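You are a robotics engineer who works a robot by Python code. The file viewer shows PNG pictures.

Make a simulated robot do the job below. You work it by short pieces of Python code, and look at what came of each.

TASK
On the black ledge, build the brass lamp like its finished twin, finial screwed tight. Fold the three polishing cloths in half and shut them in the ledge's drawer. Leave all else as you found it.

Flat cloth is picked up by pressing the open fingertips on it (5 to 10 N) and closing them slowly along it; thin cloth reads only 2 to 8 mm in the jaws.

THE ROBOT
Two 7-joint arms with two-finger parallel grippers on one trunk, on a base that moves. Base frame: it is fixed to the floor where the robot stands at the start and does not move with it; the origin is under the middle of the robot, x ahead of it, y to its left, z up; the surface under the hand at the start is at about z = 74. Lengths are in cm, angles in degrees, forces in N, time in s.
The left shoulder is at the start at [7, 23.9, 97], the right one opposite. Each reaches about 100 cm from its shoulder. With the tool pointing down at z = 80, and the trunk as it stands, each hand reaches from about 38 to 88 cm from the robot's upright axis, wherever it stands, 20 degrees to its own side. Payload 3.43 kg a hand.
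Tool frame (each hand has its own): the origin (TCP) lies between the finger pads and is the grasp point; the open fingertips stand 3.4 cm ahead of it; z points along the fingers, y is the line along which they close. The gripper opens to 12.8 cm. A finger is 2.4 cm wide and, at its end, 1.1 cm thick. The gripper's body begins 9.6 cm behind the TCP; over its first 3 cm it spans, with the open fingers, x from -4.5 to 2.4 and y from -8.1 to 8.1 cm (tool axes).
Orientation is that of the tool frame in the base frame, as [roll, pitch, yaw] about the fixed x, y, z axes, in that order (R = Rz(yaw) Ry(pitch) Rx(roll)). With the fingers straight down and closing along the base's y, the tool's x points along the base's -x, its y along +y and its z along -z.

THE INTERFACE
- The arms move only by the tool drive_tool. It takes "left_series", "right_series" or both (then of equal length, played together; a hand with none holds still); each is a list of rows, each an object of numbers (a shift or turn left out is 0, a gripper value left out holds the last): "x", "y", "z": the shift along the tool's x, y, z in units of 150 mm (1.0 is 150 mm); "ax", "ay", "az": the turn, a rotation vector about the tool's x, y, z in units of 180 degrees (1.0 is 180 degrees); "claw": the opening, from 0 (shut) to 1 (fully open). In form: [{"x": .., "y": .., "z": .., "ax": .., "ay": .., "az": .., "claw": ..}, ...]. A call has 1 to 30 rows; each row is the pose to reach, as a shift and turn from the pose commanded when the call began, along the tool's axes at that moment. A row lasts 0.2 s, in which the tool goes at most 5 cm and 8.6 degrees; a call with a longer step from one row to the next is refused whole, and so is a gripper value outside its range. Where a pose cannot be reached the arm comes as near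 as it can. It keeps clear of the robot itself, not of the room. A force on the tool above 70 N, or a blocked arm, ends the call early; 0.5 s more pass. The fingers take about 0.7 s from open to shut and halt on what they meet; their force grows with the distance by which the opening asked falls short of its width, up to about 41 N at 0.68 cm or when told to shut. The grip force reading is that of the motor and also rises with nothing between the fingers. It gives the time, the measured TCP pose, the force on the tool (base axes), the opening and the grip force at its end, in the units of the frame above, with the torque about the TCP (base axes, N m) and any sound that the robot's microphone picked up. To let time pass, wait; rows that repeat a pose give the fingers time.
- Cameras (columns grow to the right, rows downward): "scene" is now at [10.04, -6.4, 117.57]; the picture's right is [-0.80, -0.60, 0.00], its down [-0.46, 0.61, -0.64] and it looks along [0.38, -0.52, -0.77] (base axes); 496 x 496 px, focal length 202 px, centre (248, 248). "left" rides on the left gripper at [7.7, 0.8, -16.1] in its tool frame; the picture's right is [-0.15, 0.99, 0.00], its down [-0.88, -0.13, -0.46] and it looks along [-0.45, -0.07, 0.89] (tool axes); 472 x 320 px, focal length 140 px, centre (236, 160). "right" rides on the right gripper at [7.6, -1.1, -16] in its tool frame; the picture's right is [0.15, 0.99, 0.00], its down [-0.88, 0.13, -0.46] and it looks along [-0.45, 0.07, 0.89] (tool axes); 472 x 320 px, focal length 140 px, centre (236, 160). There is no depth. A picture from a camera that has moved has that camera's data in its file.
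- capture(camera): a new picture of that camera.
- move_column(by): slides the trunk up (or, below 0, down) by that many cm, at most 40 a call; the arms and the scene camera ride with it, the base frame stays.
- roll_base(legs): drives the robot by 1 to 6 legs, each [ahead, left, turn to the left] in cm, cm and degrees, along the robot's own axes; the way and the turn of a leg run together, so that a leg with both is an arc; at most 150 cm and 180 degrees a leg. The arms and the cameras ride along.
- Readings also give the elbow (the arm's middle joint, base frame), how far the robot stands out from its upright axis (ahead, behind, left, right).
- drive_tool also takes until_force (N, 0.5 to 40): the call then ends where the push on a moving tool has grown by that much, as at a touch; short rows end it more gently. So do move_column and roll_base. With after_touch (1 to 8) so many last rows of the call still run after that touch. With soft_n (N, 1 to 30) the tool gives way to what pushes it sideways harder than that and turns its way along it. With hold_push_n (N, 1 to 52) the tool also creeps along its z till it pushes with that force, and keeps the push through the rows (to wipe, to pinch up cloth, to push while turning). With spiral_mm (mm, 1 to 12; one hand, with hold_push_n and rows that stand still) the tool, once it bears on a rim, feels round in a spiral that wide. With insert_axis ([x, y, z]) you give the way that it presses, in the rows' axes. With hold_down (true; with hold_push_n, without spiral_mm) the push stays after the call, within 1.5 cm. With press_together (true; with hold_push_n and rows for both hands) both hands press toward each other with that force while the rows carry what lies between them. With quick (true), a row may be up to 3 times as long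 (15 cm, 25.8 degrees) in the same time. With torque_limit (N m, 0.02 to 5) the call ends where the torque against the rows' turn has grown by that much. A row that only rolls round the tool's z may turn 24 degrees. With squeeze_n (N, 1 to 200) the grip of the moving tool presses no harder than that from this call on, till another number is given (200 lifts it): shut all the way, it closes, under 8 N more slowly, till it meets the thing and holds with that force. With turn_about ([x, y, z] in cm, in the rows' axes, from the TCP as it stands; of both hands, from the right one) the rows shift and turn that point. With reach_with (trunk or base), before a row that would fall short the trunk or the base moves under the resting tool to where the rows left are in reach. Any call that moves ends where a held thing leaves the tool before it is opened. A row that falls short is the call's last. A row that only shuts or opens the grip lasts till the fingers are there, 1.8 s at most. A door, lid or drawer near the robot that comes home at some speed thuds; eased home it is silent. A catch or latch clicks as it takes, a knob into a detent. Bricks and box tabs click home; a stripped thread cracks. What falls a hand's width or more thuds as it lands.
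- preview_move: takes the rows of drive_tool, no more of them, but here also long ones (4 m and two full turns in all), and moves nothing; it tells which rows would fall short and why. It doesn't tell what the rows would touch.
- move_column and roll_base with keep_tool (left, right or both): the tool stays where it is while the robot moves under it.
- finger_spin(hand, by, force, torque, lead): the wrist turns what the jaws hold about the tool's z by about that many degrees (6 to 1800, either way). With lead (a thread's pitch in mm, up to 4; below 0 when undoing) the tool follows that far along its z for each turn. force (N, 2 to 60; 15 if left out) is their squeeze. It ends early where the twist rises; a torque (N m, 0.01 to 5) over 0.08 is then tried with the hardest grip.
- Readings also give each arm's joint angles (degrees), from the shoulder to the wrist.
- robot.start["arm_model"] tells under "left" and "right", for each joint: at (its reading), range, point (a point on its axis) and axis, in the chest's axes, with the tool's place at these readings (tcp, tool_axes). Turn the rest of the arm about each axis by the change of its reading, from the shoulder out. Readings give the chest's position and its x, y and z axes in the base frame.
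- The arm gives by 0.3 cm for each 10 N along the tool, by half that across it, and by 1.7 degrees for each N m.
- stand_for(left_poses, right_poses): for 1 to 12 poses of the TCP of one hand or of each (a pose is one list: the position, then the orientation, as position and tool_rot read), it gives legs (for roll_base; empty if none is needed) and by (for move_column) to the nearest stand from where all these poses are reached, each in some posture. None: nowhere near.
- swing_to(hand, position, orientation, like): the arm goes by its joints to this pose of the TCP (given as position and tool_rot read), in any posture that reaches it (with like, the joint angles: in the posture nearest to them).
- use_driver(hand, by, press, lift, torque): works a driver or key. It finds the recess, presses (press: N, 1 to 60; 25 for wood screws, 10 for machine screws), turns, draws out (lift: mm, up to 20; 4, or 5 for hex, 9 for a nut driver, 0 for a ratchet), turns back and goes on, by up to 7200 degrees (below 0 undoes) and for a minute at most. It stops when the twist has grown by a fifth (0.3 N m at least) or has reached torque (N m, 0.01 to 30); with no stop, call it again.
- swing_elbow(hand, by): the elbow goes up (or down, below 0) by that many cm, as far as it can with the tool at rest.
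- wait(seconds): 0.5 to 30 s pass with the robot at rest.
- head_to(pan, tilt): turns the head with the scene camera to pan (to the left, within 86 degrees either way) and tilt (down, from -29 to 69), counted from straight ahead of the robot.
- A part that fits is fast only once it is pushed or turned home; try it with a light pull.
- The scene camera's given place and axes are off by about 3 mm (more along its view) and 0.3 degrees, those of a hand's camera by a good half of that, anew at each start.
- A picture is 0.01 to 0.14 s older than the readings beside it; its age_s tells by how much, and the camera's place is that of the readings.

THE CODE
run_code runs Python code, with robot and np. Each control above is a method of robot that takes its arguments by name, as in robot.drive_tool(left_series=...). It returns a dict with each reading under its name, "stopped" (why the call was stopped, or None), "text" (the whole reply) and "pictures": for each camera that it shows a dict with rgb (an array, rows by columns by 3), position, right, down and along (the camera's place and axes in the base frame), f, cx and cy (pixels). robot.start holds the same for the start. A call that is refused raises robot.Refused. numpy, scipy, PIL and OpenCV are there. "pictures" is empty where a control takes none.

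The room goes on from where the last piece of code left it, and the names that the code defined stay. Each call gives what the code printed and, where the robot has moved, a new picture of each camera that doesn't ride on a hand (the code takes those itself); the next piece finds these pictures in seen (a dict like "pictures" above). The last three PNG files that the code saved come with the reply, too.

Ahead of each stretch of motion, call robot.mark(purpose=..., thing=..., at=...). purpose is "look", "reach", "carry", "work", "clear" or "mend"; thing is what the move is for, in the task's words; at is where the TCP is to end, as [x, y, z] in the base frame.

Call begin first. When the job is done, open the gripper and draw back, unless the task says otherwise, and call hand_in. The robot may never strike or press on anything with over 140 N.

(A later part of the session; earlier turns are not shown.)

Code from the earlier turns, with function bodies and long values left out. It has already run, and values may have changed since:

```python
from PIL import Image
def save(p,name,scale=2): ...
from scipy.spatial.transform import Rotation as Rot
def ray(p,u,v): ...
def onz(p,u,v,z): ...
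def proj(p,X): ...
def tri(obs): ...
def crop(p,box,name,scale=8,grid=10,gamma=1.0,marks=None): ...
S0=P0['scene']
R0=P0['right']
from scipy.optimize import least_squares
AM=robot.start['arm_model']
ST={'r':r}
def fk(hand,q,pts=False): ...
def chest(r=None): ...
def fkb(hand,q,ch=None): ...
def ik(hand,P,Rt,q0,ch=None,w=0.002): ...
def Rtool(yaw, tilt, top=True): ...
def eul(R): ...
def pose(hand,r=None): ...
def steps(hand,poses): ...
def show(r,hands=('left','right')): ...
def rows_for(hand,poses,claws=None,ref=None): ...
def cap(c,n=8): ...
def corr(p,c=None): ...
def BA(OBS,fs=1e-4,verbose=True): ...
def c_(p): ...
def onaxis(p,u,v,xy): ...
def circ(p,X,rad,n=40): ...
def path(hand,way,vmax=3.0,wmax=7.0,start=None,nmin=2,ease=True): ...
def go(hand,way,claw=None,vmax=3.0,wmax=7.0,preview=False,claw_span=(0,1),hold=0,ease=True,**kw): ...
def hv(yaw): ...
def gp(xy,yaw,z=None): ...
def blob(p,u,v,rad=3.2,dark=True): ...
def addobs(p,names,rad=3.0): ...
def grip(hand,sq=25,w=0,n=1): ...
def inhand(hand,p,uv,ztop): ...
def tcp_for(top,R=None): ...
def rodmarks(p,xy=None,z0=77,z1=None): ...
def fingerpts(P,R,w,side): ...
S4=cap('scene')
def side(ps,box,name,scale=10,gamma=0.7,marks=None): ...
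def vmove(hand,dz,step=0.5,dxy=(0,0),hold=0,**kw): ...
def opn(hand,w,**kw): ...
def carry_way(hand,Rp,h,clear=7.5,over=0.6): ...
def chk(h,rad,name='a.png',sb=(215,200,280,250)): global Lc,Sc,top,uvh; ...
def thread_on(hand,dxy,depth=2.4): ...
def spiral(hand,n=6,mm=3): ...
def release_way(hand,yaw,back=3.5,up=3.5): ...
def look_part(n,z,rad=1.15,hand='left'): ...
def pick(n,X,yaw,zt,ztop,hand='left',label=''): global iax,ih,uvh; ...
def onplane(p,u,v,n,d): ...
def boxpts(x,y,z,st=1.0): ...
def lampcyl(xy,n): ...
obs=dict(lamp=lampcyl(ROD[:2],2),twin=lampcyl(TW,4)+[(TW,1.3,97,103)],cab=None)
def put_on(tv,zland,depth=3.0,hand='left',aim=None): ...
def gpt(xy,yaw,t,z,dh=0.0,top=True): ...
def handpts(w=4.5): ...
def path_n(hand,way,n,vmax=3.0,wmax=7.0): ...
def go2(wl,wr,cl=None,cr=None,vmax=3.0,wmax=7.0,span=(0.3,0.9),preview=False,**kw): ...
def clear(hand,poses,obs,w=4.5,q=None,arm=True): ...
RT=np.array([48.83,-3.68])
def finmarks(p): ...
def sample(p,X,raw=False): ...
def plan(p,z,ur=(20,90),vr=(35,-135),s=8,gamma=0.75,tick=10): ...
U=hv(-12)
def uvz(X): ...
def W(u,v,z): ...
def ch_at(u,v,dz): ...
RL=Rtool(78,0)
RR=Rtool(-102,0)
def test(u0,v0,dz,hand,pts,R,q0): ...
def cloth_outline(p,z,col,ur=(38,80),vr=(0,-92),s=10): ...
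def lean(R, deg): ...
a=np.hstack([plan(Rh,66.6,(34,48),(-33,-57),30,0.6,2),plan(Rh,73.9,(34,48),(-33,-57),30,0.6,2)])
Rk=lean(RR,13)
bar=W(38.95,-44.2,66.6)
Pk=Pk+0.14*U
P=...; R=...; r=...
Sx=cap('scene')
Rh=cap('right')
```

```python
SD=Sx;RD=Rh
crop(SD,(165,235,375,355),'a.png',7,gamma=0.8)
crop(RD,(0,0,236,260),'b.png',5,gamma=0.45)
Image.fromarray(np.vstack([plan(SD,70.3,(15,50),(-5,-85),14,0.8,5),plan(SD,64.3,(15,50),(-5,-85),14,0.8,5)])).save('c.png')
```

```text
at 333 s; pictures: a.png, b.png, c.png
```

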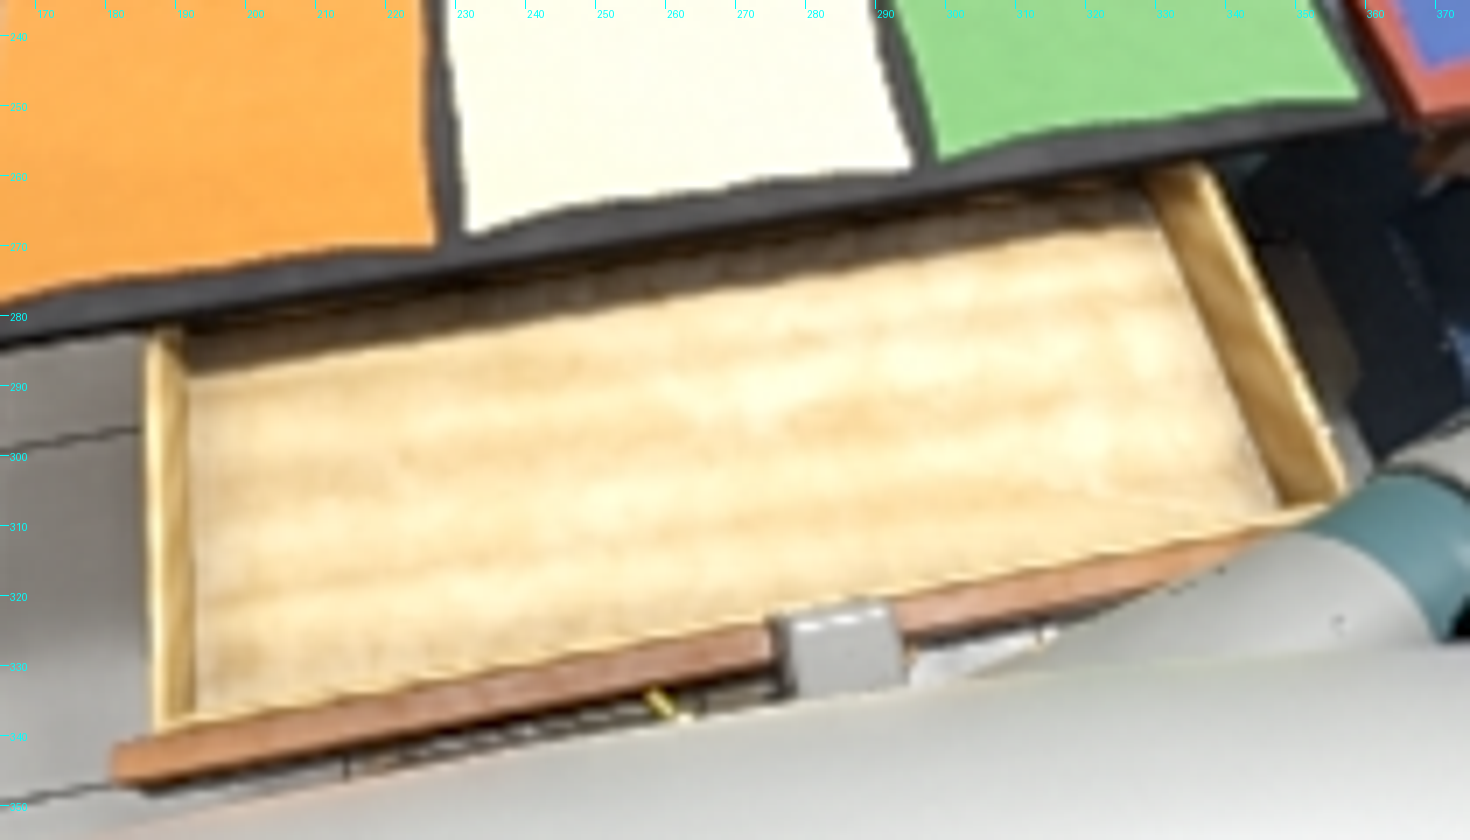

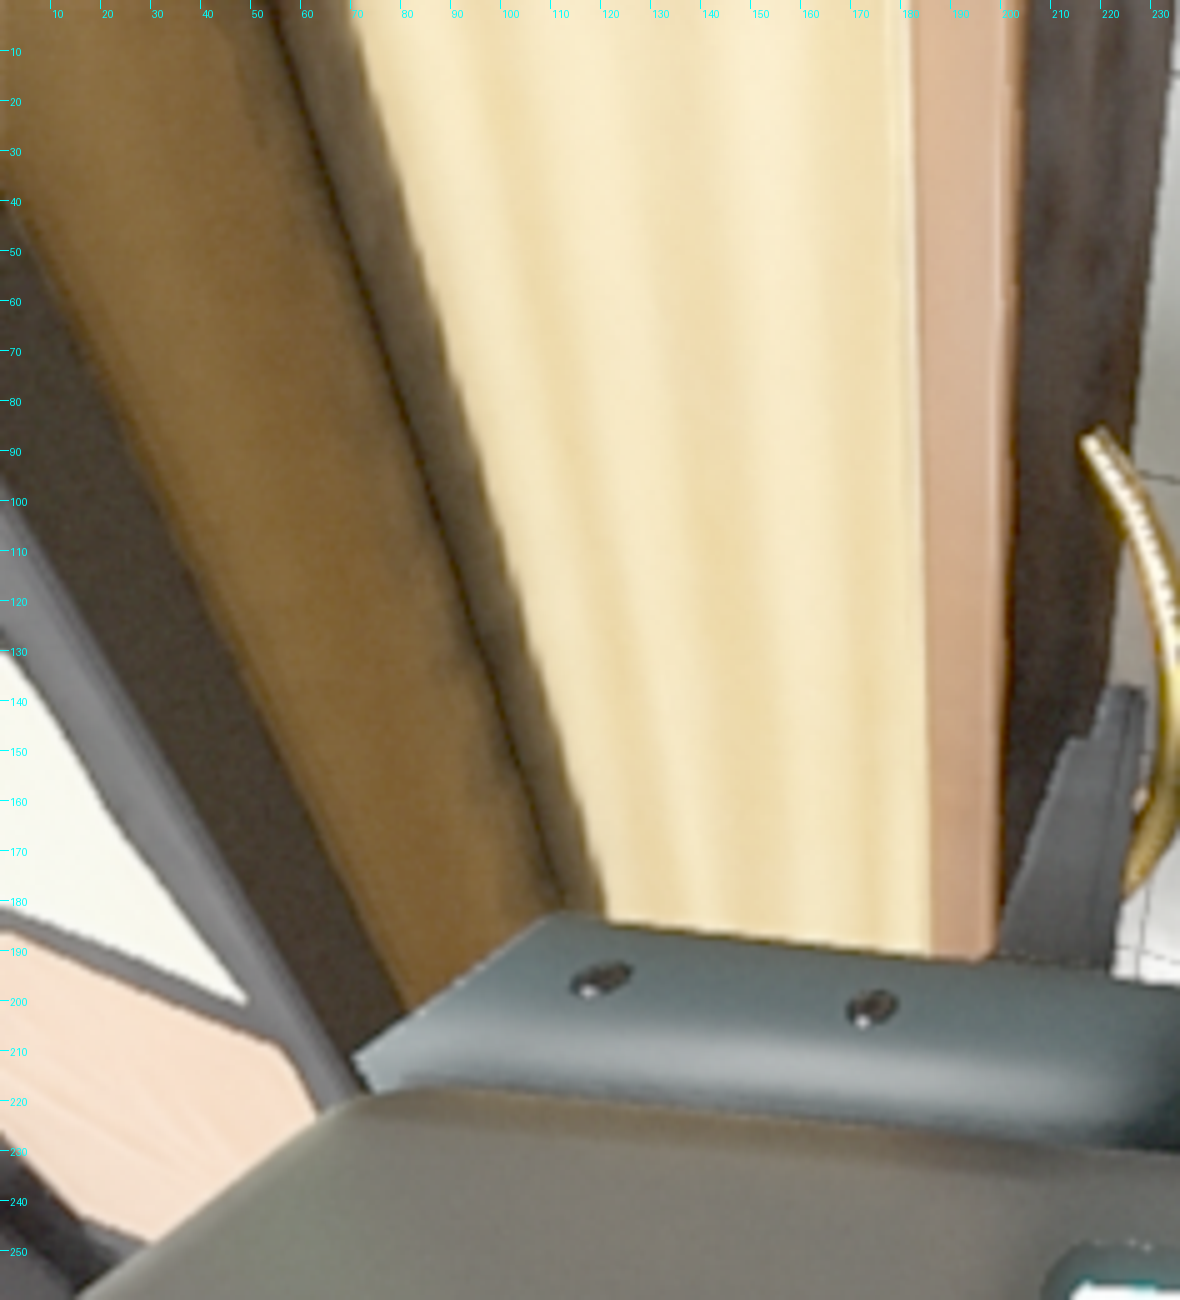

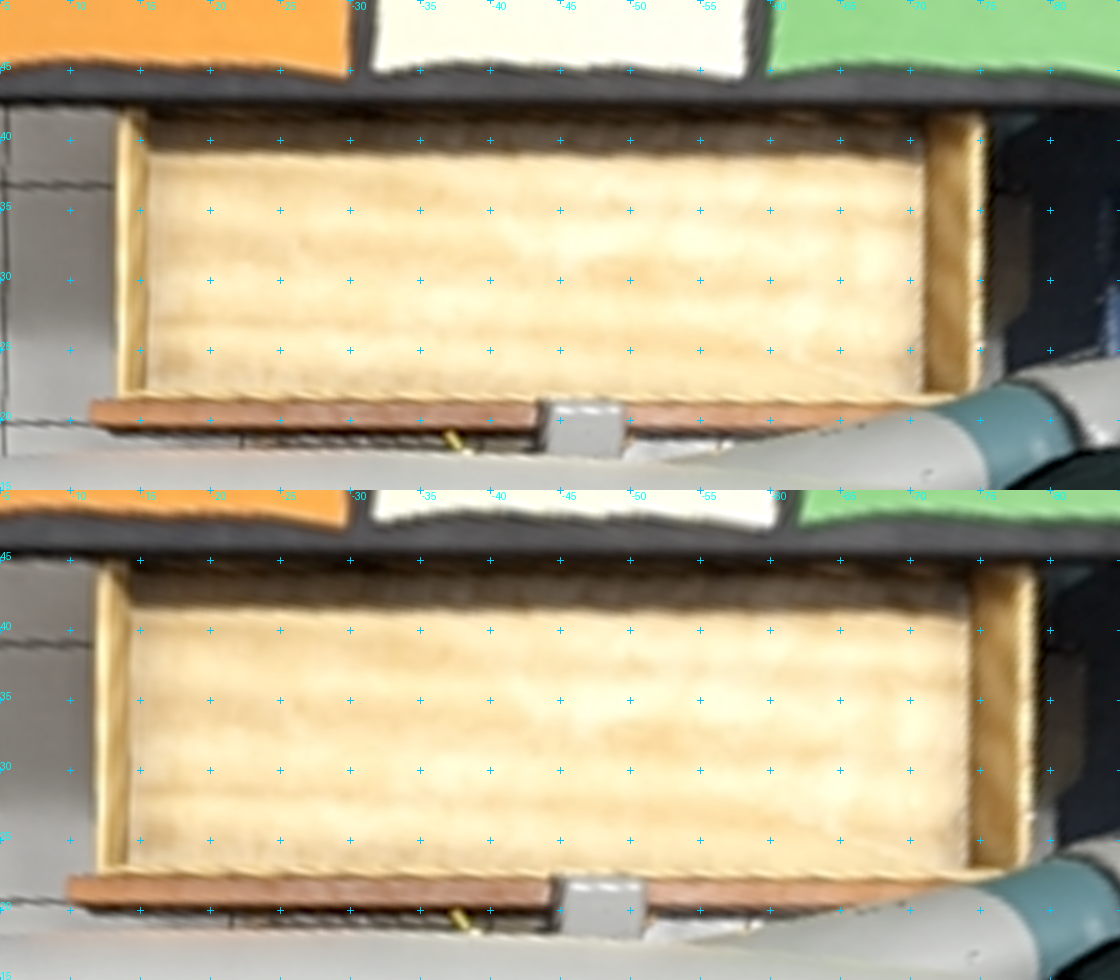

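```python
obs['lamp']=obs['lamp']+[(RT,1.3,98,103.2)]
def swivel(hand,q,dz):
    c,C=chest();P,R,o=fkb(hand,q);zt=o[3][2]+dz;rg=np.array(AM[hand]['range']);q=np.clip(np.array(q,float),rg[:,0]+.01,rg[:,1]-.01)
    def f(x):
        p,Rr,oo=fkb(hand,x);return np.r_[p-P,Rot.from_matrix(Rr@R.T).as_rotvec()*30,oo[3][2]-zt]
    return least_squares(f,q,bounds=(rg[:,0],rg[:,1])).x
wl=[(W(46,-10.5,92),RL),(W(55,-9.5,84),RL),(W(57.9,-8.2,77.3),RL)]
for dz in (0,10,18,24):
    q=swivel('left',ST['r']['left_joint angles'],dz)
    res=clear('left',path('left',wl,3)[0],obs,w=5,q=list(q));print(dz,q.round(0),res,uvz(fkb('left',res[2])[2][3]).round(0))
```

```text
0 [ 78.  61. -84. 139.  82. -91. -12.] ({'lamp': -2.5, 'twin': 22.2, 'cab': 3.6}, np.float64(0.0), array([ 66.,  37., -91.,  91.,  71., -76., -34.])) [ 37.  17. 110.]
10 [ 105.   58. -119.  139.   83.  -74.  -10.] ({'lamp': 1.7, 'twin': 22.2, 'cab': 3.6}, np.float64(0.0), array([  83.,   34., -118.,   91.,   83.,  -58.,  -29.])) [ 41.  15. 119.]
18 [ 122.   50. -141.  139.   84.  -59.   -8.] ({'lamp': 3.9, 'twin': 22.2, 'cab': 3.6}, np.float64(0.0), array([  92.,   28., -134.,   91.,   92.,  -47.,  -29.])) [ 43.  12. 124.]
24 [ 128.   43. -147.  139.   87.  -53.   -6.] ({'lamp': 3.9, 'twin': 22.2, 'cab': 3.6}, np.float64(0.0), array([  95.,   26., -139.,   91.,   95.,  -43.,  -29.])) [ 44.  11. 126.]
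at 333 s; pictures: none, as the robot has not moved
```

```python
robot.mark(purpose="clear",thing="handle of the ledge's drawer",at=W(15,-44,80).tolist())
opn('right',2.1,squeeze_n=200)
robot.mark(purpose="reach",thing="orange polishing cloth",at=W(57.9,-8.2,77.3).tolist())
r=robot.swing_elbow(hand='left',by=16);show(r,('left',))
P,R=pose('right')
wr=[(P-6*R[:,2],R),(W(22,-41,81),lean(RR,8)),(W(38,-34,88),RR),(W(48,-31,88),RR)]
wl=[(W(46,-10.8,91),RL)]
go2(wl,wr,preview=True)
print(clear('left',path('left',wl,3)[0],obs,w=5))
```

```text
t 334.9 stopped: None
right pos [7.02, -46.57, 68.51] rot [-166.1, 0.4, -102.1] F [-0.6, -0.9, 0.4] T [0.16, -0.1, 0.03] w 2.15 g 0.1 q [21.9, 36.8, -102.9, 136.7, 0.0, -98.8, 10.5] elb [0.6, -79.4, 90.8]
  > right joints allow a turn about the tool's z of: [250.0, -220.0]
base [-8.9, -29.07, -11.9] chest [-8.7, -29.19, 124.67]
t 337.0 stopped: None
left pos [36.49, -10.64, 96.25] rot [179.9, -0.1, 77.9] F [-0.3, -0.7, -1.5] T [0.08, -0.05, -0.04] w 4.47 g 0.0 q [117.9, 52.5, -135.4, 139.3, 83.6, -62.9, -8.4] elb [34.8, 19.3, 135.7]
base [-8.91, -29.07, -11.9] chest [-8.72, -29.2, 124.63]
18 right hand would fall short: row 3, 4, 5, 6, 7, 8, 9, 10, 11, 12 (row 3: joint 4 at its end (1 is at the shoulder); short by 1.7 cm and 0.0 degrees; another posture of the arm reaches the last pose; with reach_with the robot looks for a place from which the rows are in reach)
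({'lamp': 5.8, 'twin': 35.2, 'cab': 13.8}, np.float64(0.0), array([ 107.,   36., -130.,  123.,   85.,  -57.,   -7.]))
at 337 s; pictures: scene
```

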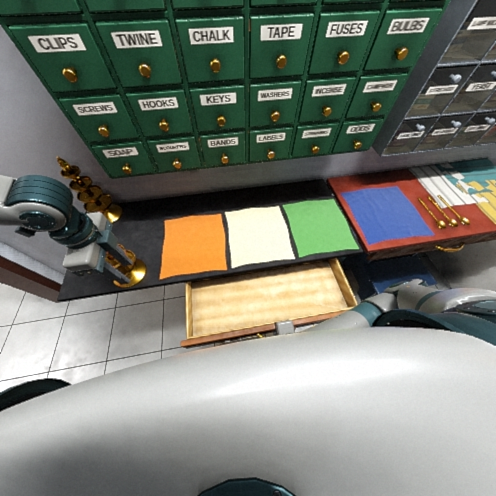

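```python
wr=[(P-2.8*R[:,2],R),(W(15.2,-36,75.3),lean(RR,10)),(W(24,-31,77.5),lean(RR,4)),(W(36,-30,84),RR),(W(48,-30,87),RR)]
go2(wl,wr,preview=True)
for p_,R_ in path('right',wr)[0]: print(uvz(p_+3.4*R_[:,2]).round(1),end=' ')
```

```text
19 every row is in reach
[ 17.  -44.1  66.3] [ 16.7 -44.   68.1] [ 16.3 -42.1  69.7] [ 15.9 -38.9  70.9] [ 15.8 -36.2  71.8] [ 16.7 -34.7  72.5] [ 19.1 -33.1  73. ] [ 22.  -31.7  73.6] [ 24.7 -30.9  74.3] [ 27.1 -30.5  75.4] [ 29.4 -30.3  76.9] [ 31.8 -30.2  78.5] [ 34.3 -30.1  79.9] [ 36.8 -30.   80.9] [ 39.4 -29.9  81.7] [ 42.1 -29.9  82.5] [ 44.9 -29.9  83.1] [ 47.  -30.   83.5] [ 48.  -30.   83.6]
at 337 s; pictures: scene
```

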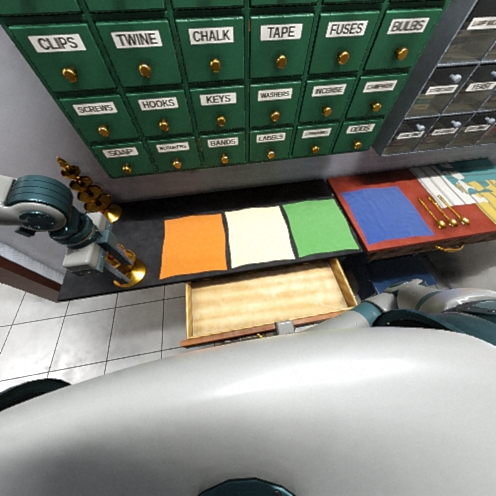

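```python
r=go2(wl,wr,cl=None,cr=4.5,span=(0.5,0.9))
print('left elbow',uvz(r['left_elbow']),'right elbow',uvz(r['right_elbow']))
wl=[(W(54,-9.6,86),RL),(W(57.9,-8.3,80.5),RL)];wr=[(W(55,-28.8,84.5),RR),(W(57.55,-28.4,80.5),RR)]
print(clear('left',path('left',wl,3)[0],obs,w=5))
La=cap('left');Ra=cap('right')
Image.fromarray(np.hstack([plan(La,73.6,(38,78),(0,-36),18,0.8,2),plan(Ra,74.1,(38,78),(0,-36),18,0.8,2)])).save('a.png')
```

```text
t 341.6 stopped: None
left pos [42.8, -20.1, 91.03] rot [179.9, -0.1, 77.8] F [-0.1, -0.9, -1.2] T [0.12, -0.01, -0.04] w 4.47 g 0.0 q [100.1, 40.2, -120.6, 123.7, 82.5, -65.9, -7.1] elb [41.7, 10.6, 129.1]
right pos [40.82, -39.21, 86.52] rot [179.2, -0.4, -101.5] F [0.5, -1.1, 1.0] T [0.19, 0.1, -0.02] w 4.55 g 0.1 q [69.0, 16.4, -86.4, 105.3, 70.5, -93.3, -2.8] elb [29.4, -71.0, 109.8]
  > left joints allow a turn about the tool's z of: [160.0, -180.0]
  > right joints allow a turn about the tool's z of: [180.0, -170.0]
base [-8.91, -29.07, -11.9] chest [-8.49, -29.2, 124.61]
left elbow [ 38.58  19.04 129.1 ] right elbow [ 43.52 -63.34 109.8 ]
({'lamp': 4.1, 'twin': 22.6, 'cab': 3.6}, np.float64(0.0), array([  89.,   34., -121.,   94.,   86.,  -59.,  -28.]))
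at 342 s; pictures: scene, a.png
```

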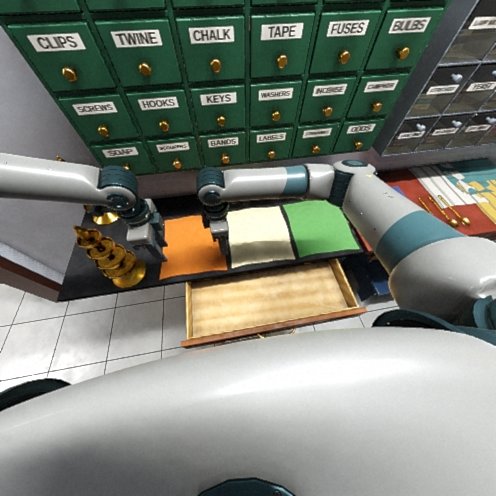

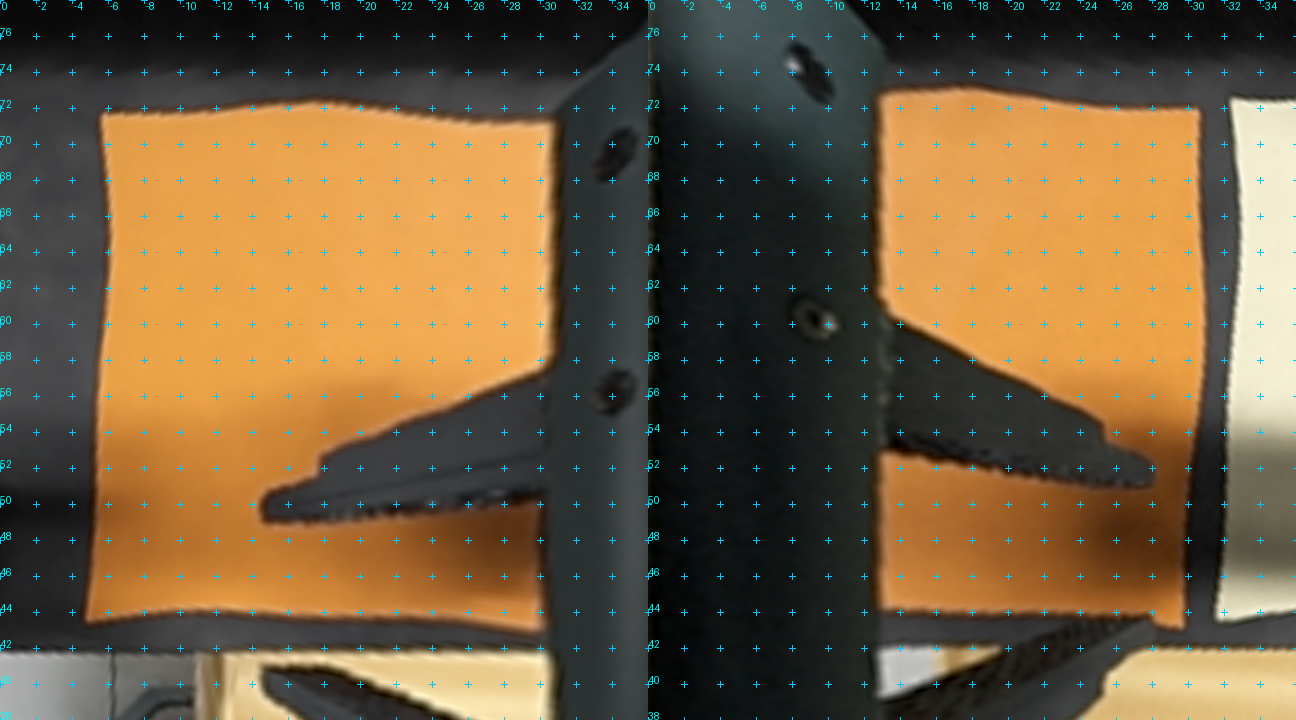

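```python
wl=[(W(54,-9.6,86),RL),(W(57.6,-8.3,81),RL),(W(57.7,-8.2,78.2),RL)];wr=[(W(55,-28.8,84),RR),(W(57.5,-28.2,80.7),RR),(W(57.55,-28.1,78.2),RR)]
r=go2(wl,wr,cl=5.0,cr=5.0,span=(0.0,0.5),vmax=2.2)
print('left elbow',uvz(r['left_elbow']),uvz(r['left_position']),uvz(r['right_position']),clear('left',[pose('left')],obs,w=5))
La=cap('left');Ra=cap('right');Sx=cap('scene')
side([La,Ra],(120,40,350,200),'a.png',3)
crop(Sx,(60,150,300,320),'b.png',5)
```

```text
t 344.9 stopped: None
left pos [54.71, -19.99, 78.13] rot [-180.0, 0.1, 78.1] F [-0.8, -0.6, -1.0] T [0.06, -0.14, -0.04] w 4.99 g 0.1 q [86.6, 33.7, -121.8, 93.4, 84.2, -56.4, -27.6] elb [43.5, 6.0, 120.9]
right pos [50.41, -39.48, 78.19] rot [179.9, 0.2, -102.4] F [0.2, -0.6, 0.6] T [0.11, 0.07, 0.0] w 4.93 g 0.1 q [65.9, 10.2, -88.6, 79.9, 67.0, -82.9, -18.8] elb [30.1, -66.4, 107.4]
  > left joints allow a turn about the tool's z of: [140.0, -200.0]
  > right joints allow a turn about the tool's z of: [230.0, -150.0]
base [-8.91, -29.07, -11.9] chest [-8.42, -29.2, 124.71]
left elbow [ 41.3   14.91 120.9 ] [57.67 -8.18 78.13] [ 57.52 -28.14  78.19] ({'lamp': 2.7, 'twin': 22.4, 'cab': 3.8}, np.float64(0.0), array([  86.,   33., -122.,   93.,   85.,  -57.,  -28.]))
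at 345 s; pictures: scene, a.png, b.png
```

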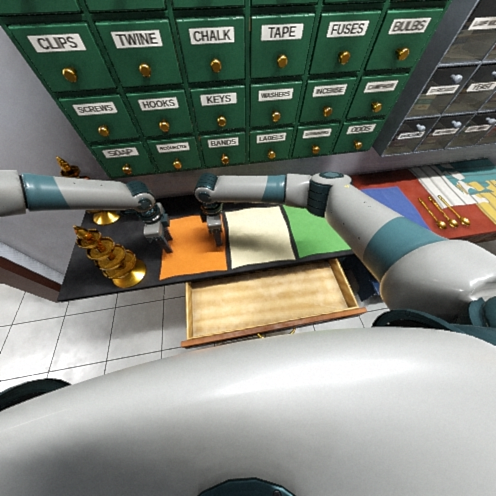

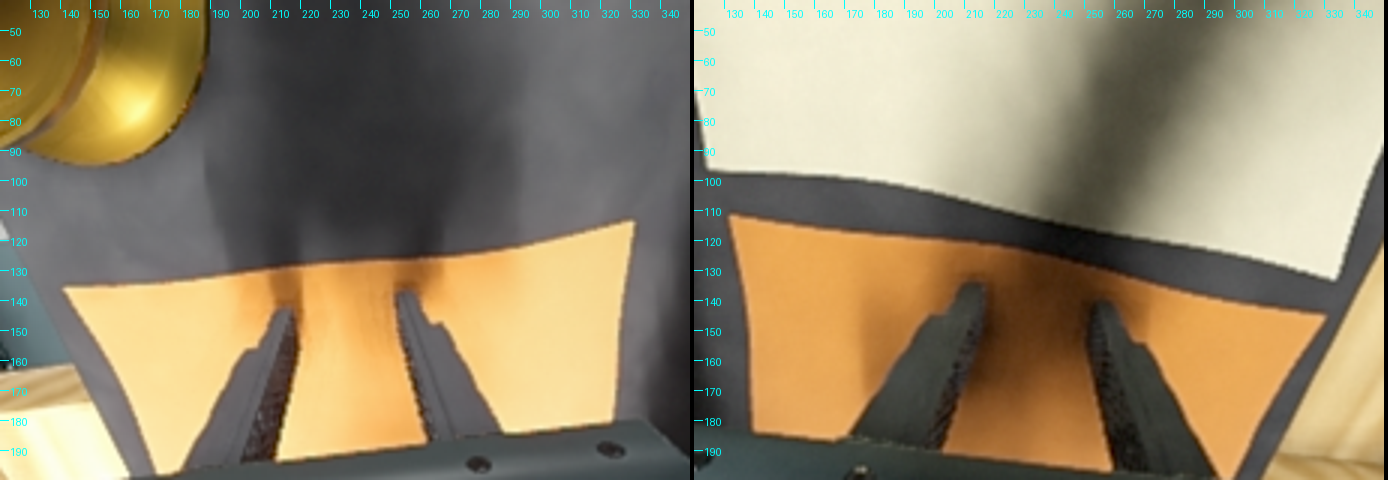

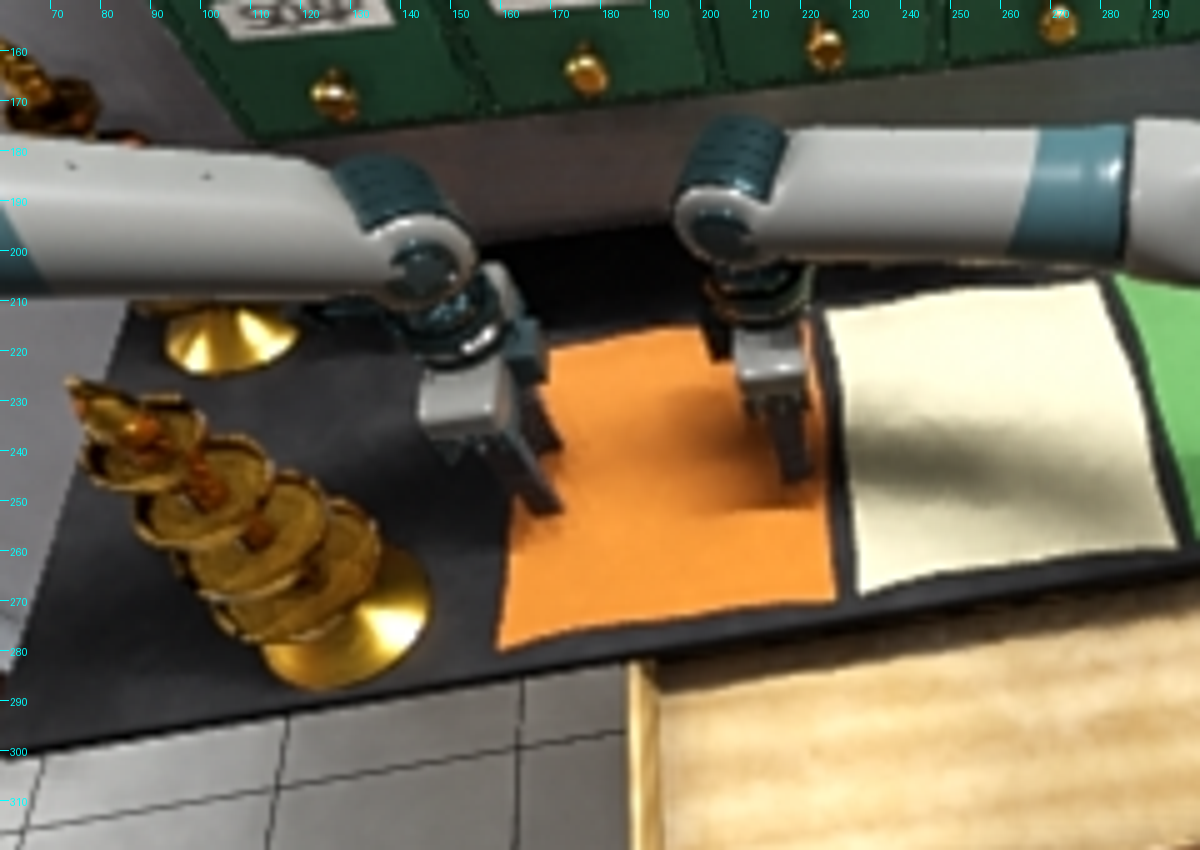

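```python
def pinch(w0=5.0,F=8):
    rows=[{'x':0.0}]*7
    r=robot.drive_tool(left_series=rows,right_series=rows,hold_push_n=F);show(r)
    if min(r['left_contact_force'][2],r['right_contact_force'][2])<4: print('NO CONTACT');return r
    rows=[{'claw':float(w/12.8)} for w in np.linspace(w0,0,13)[1:]]+[{'claw':0.0}]
    r=robot.drive_tool(left_series=rows,right_series=rows,hold_push_n=F);show(r);return r
robot.mark(purpose="work",thing="pinch up the orange cloth along its middle",at=W(57.7,-8.2,77.4).tolist())
r=pinch()
La=cap('left');Ra=cap('right');Sx=cap('scene')
side([La,Ra],(130,80,340,200),'a.png',4)
crop(Sx,(130,190,260,300),'b.png',8)
```

```text
t 346.5 stopped: None
left pos [54.66, -20.0, 77.5] rot [-180.0, 0.0, 78.1] F [-2.0, -0.3, 9.7] T [0.21, 0.09, -0.06] w 4.99 g 0.0 q [85.7, 33.3, -121.7, 92.4, 84.0, -56.2, -28.0] elb [43.5, 5.8, 120.3]
right pos [50.38, -39.48, 77.58] rot [180.0, 0.1, -102.4] F [-0.1, -0.7, 8.7] T [-0.08, 0.06, 0.0] w 4.93 g 0.0 q [65.4, 9.8, -88.7, 78.8, 66.6, -82.4, -19.4] elb [30.0, -66.2, 107.0]
  > left joints allow a turn about the tool's z of: [140.0, -200.0]
  > right joints allow a turn about the tool's z of: [230.0, -150.0]
base [-8.91, -29.07, -11.9] chest [-8.66, -29.2, 124.72]
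t 348.2 stopped: stopped in row 3 (left hand): the held thing left the tool; the commanded pose is now the measured one
left pos [54.84, -20.08, 77.52] rot [-179.9, -0.2, 78.3] F [-1.1, -0.2, 0.8] T [0.03, -0.06, -0.03] w 3.83 g 1.5 q [85.8, 33.2, -121.6, 92.3, 84.0, -56.6, -27.7] elb [43.5, 5.7, 120.31]
right pos [50.46, -39.46, 77.61] rot [179.9, -0.3, -102.4] F [-0.2, -0.4, 1.2] T [0.06, -0.01, -0.01] w 3.83 g 2.0 q [65.5, 9.7, -88.7, 78.9, 66.6, -82.8, -19.2] elb [30.1, -66.1, 107.1]
  > left joints allow a turn about the tool's z of: [140.0, -200.0]
  > right joints allow a turn about the tool's z of: [230.0, -150.0]
  > stopped in row 3 (left hand): the held thing left the tool; the commanded pose is now the measured one
base [-8.91, -29.07, -11.9] chest [-8.47, -29.19, 124.69]
at 348 s; pictures: scene, a.png, b.png
```

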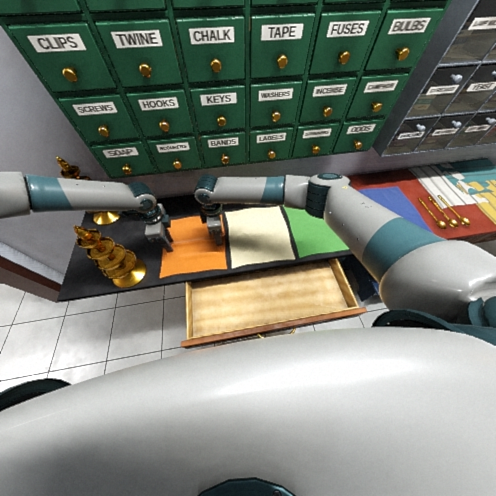

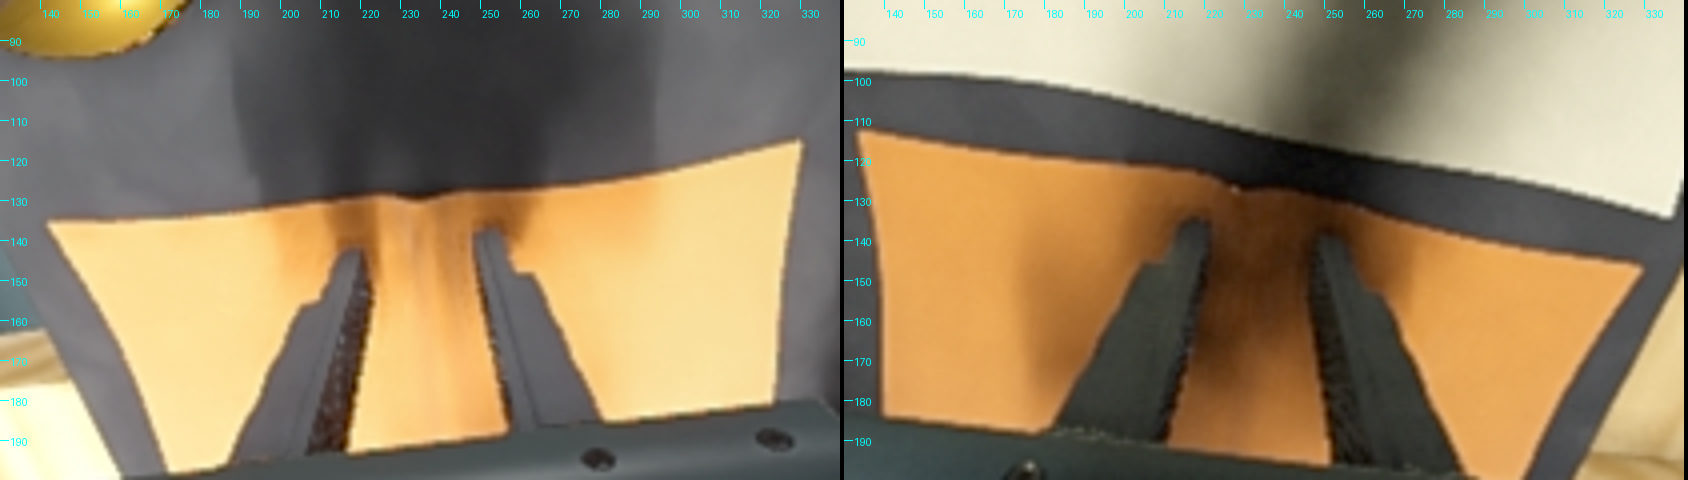

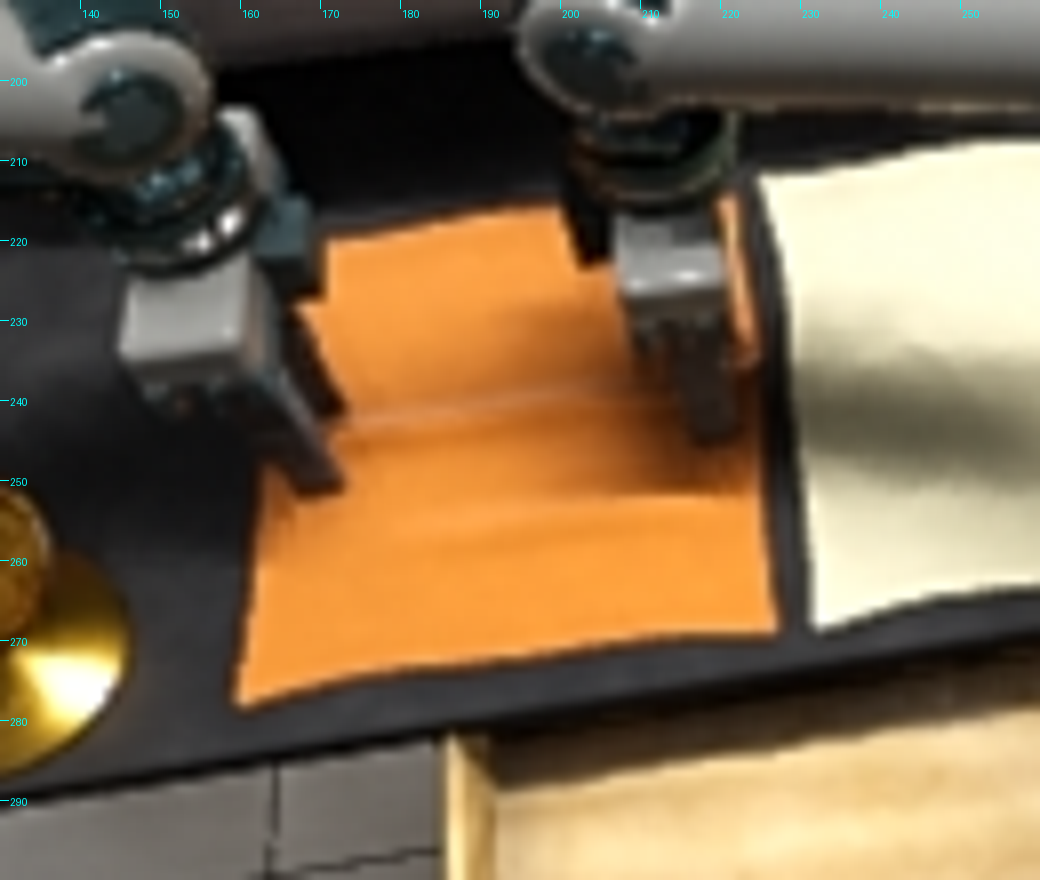

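```python
rows=[{'x':0.0}]*4+[{'claw':float(w/12.8)} for w in (3.1,2.3,1.5,0.7,0,0,0)]
r=robot.drive_tool(left_series=rows,right_series=rows,hold_push_n=8);show(r)
La=cap('left');Ra=cap('right');Sx=cap('scene')
side([La,Ra],(130,80,340,200),'a.png',4)
crop(Sx,(130,190,260,300),'b.png',8)
```

```text
t 351.4 stopped: None
left pos [54.93, -20.15, 77.5] rot [179.7, -0.1, 78.3] F [-0.4, -1.5, 7.8] T [0.18, -0.12, -0.04] w 0.23 g 28.7 q [85.5, 33.2, -121.3, 92.1, 83.6, -56.4, -27.7] elb [43.5, 5.7, 120.2]
right pos [50.48, -39.46, 77.59] rot [-179.9, -0.1, -102.3] F [1.1, -1.3, 7.1] T [0.05, 0.14, 0.04] w 0.23 g 41.0 q [65.4, 9.7, -88.7, 78.7, 66.3, -82.6, -19.4] elb [30.1, -66.1, 107.0]
  > left joints allow a turn about the tool's z of: [140.0, -200.0]
  > right joints allow a turn about the tool's z of: [230.0, -150.0]
base [-8.91, -29.07, -11.9] chest [-8.61, -29.21, 124.72]
at 351 s; pictures: scene, a.png, b.png
```

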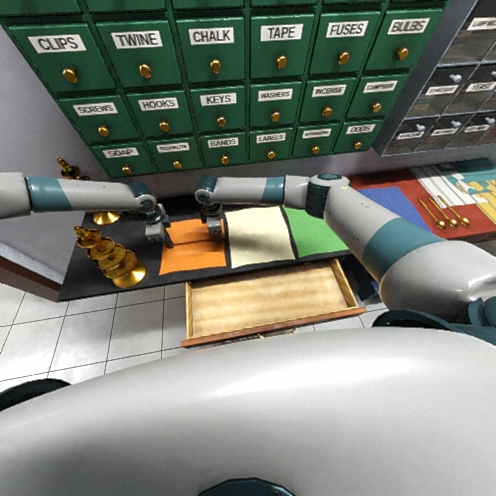

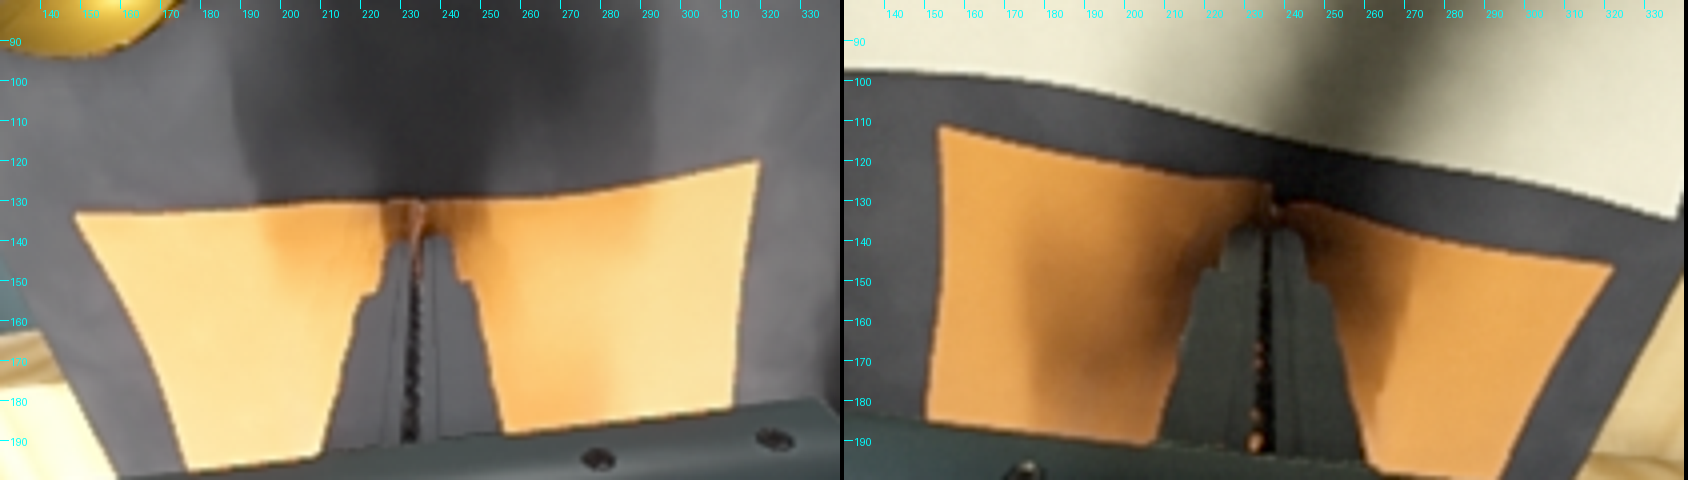

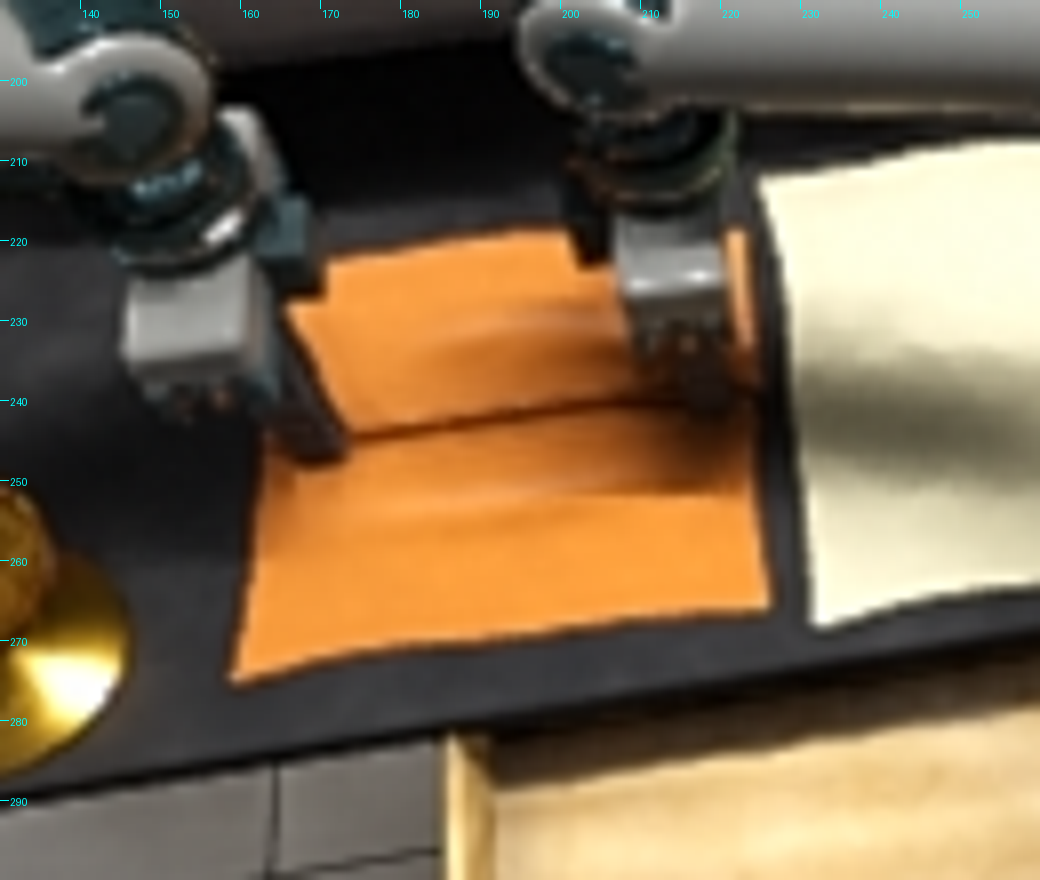

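```python
def both(dl,vmax=2.0,tilt=None,**kw):
    # dl: list of (du,dv,dz) offsets from now, the same for both hands
    (Pl,Rl),(Pr,Rr)=pose('left'),pose('right')
    t=tilt or [0]*len(dl)
    return go2([(Pl+W(*d),lean(RL,a)) for d,a in zip(dl,t)],[(Pr+W(*d),lean(RR,a)) for d,a in zip(dl,t)],vmax=vmax,**kw)
robot.mark(purpose="work",thing="fold the orange cloth in half by lifting its middle",at=W(55.5,-8.2,92.5).tolist())
r=both([(0,0,4),(-0.8,0,10),(-2.2,0,15)],vmax=1.3)
print(uvz(r['left_elbow']))
La=cap('left');Ra=cap('right');Sx=cap('scene')
side([La,Ra],(130,60,340,200),'a.png',4)
crop(Sx,(110,170,260,300),'b.png',7)
```

```text
t 354.6 stopped: None
left pos [52.74, -19.64, 92.04] rot [-179.5, 0.1, 77.8] F [-0.9, -1.7, -1.5] T [0.03, -0.06, -0.02] w 0.23 g 28.1 q [99.2, 39.2, -117.5, 105.8, 91.4, -67.3, -25.7] elb [42.0, 9.8, 128.9]
right pos [48.31, -38.97, 92.22] rot [180.0, 0.1, -102.4] F [0.6, 0.2, 0.8] T [0.18, 0.08, -0.02] w 0.23 g 40.9 q [74.8, 12.7, -82.4, 93.4, 75.2, -94.7, -10.5] elb [31.8, -68.7, 114.1]
  > left joints allow a turn about the tool's z of: [140.0, -200.0]
  > right joints allow a turn about the tool's z of: [190.0, -160.0]
base [-8.91, -29.07, -11.9] chest [-8.44, -29.19, 124.74]
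[ 39.04  18.32 128.9 ]
at 356 s; pictures: scene, a.png, b.png
```

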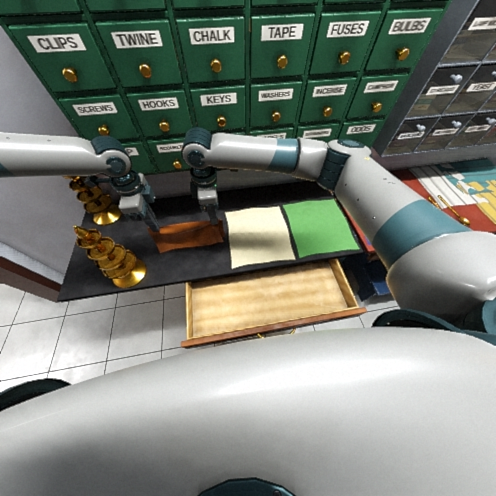

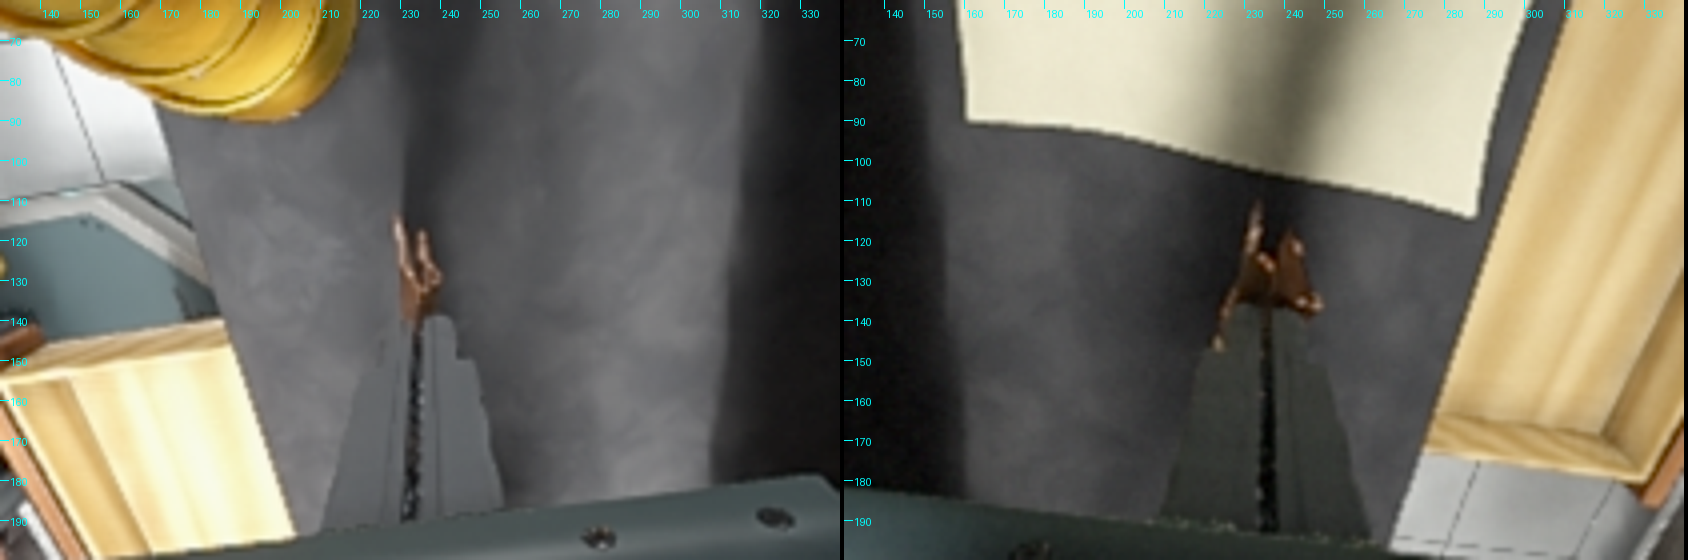

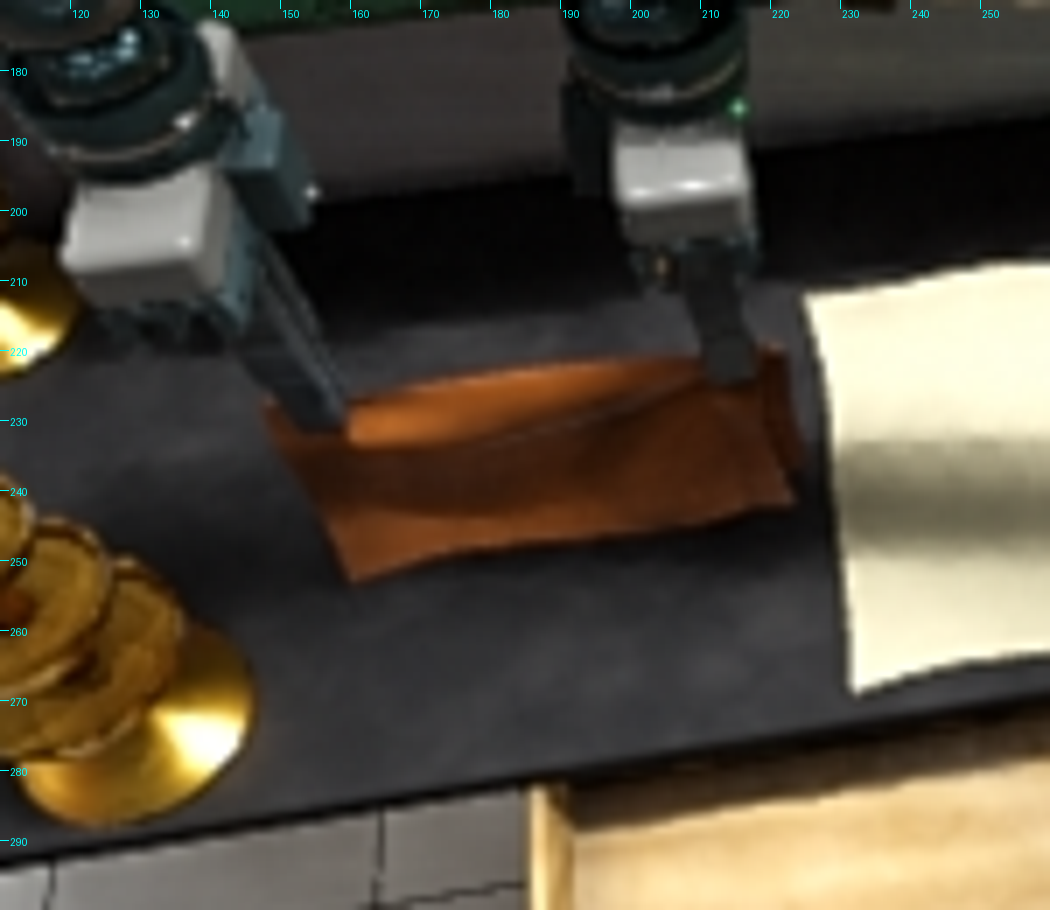

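```python
ZF=64.6
def pair(way,vc,half=10.0,lean_=None):
    # way: list of (u,dv,z); vc centre
    t=lean_ or [0]*len(way)
    return ([(W(u,vc+dv+half,z),lean(RL,a)) for (u,dv,z),a in zip(way,t)],[(W(u,vc+dv-half,z),lean(RR,a)) for (u,dv,z),a in zip(way,t)])
vc=-28.6
w1=[(49,5,92.3),(41.5,0.5,91.5),(39.3,0,88),(39.2,0,ZF+3.4+14.2)]
w2=[(38,0,ZF+3.4+12),(34.5,0,ZF+3.4+9),(30,0,ZF+3.4+5),(26.8,0,ZF+3.4+1.7),(26.2,0,ZF+3.4+0.9)]
wl,wr=pair(w1+w2,vc)
go2(wl,wr,preview=True,vmax=2.5)
wl,wr=pair(w1,vc)
print(clear('left',path('left',wl,2)[0],obs,w=0.3))
robot.mark(purpose="carry",thing="folded orange cloth into the drawer",at=W(26.2,vc+10,ZF+4.3).tolist())
r=go2(wl,wr,vmax=1.8)
La=cap('left');Ra=cap('right');Sx=cap('scene')
side([La,Ra],(130,60,340,200),'a.png',4)
crop(Sx,(130,200,300,350),'b.png',7)
```

```text
21 every row is in reach
({'lamp': 6.3, 'twin': 27.1, 'cab': 4.5}, np.float64(0.0), array([  87.,   28., -122.,  126.,   67.,  -65.,   14.]))
t 360.0 stopped: None
left pos [34.47, -26.52, 82.21] rot [179.9, -0.1, 77.9] F [-0.8, -3.6, -1.0] T [-0.07, 0.04, -0.05] w 0.23 g 28.1 q [87.9, 27.5, -122.6, 126.4, 66.6, -65.0, 14.6] elb [44.7, 1.6, 121.5]
right pos [30.31, -46.11, 82.4] rot [179.9, 0.1, -101.9] F [1.2, 2.7, 1.4] T [0.2, 0.08, 0.01] w 0.23 g 41.0 q [62.1, 29.5, -90.3, 124.4, 61.9, -92.0, 4.3] elb [22.6, -79.1, 106.5]
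  > left joints allow a turn about the tool's z of: [200.0, -170.0]
  > right joints allow a turn about the tool's z of: [180.0, -200.0]
base [-8.91, -29.07, -11.9] chest [-8.54, -29.29, 124.66]
at 360 s; pictures: scene, a.png, b.png
```

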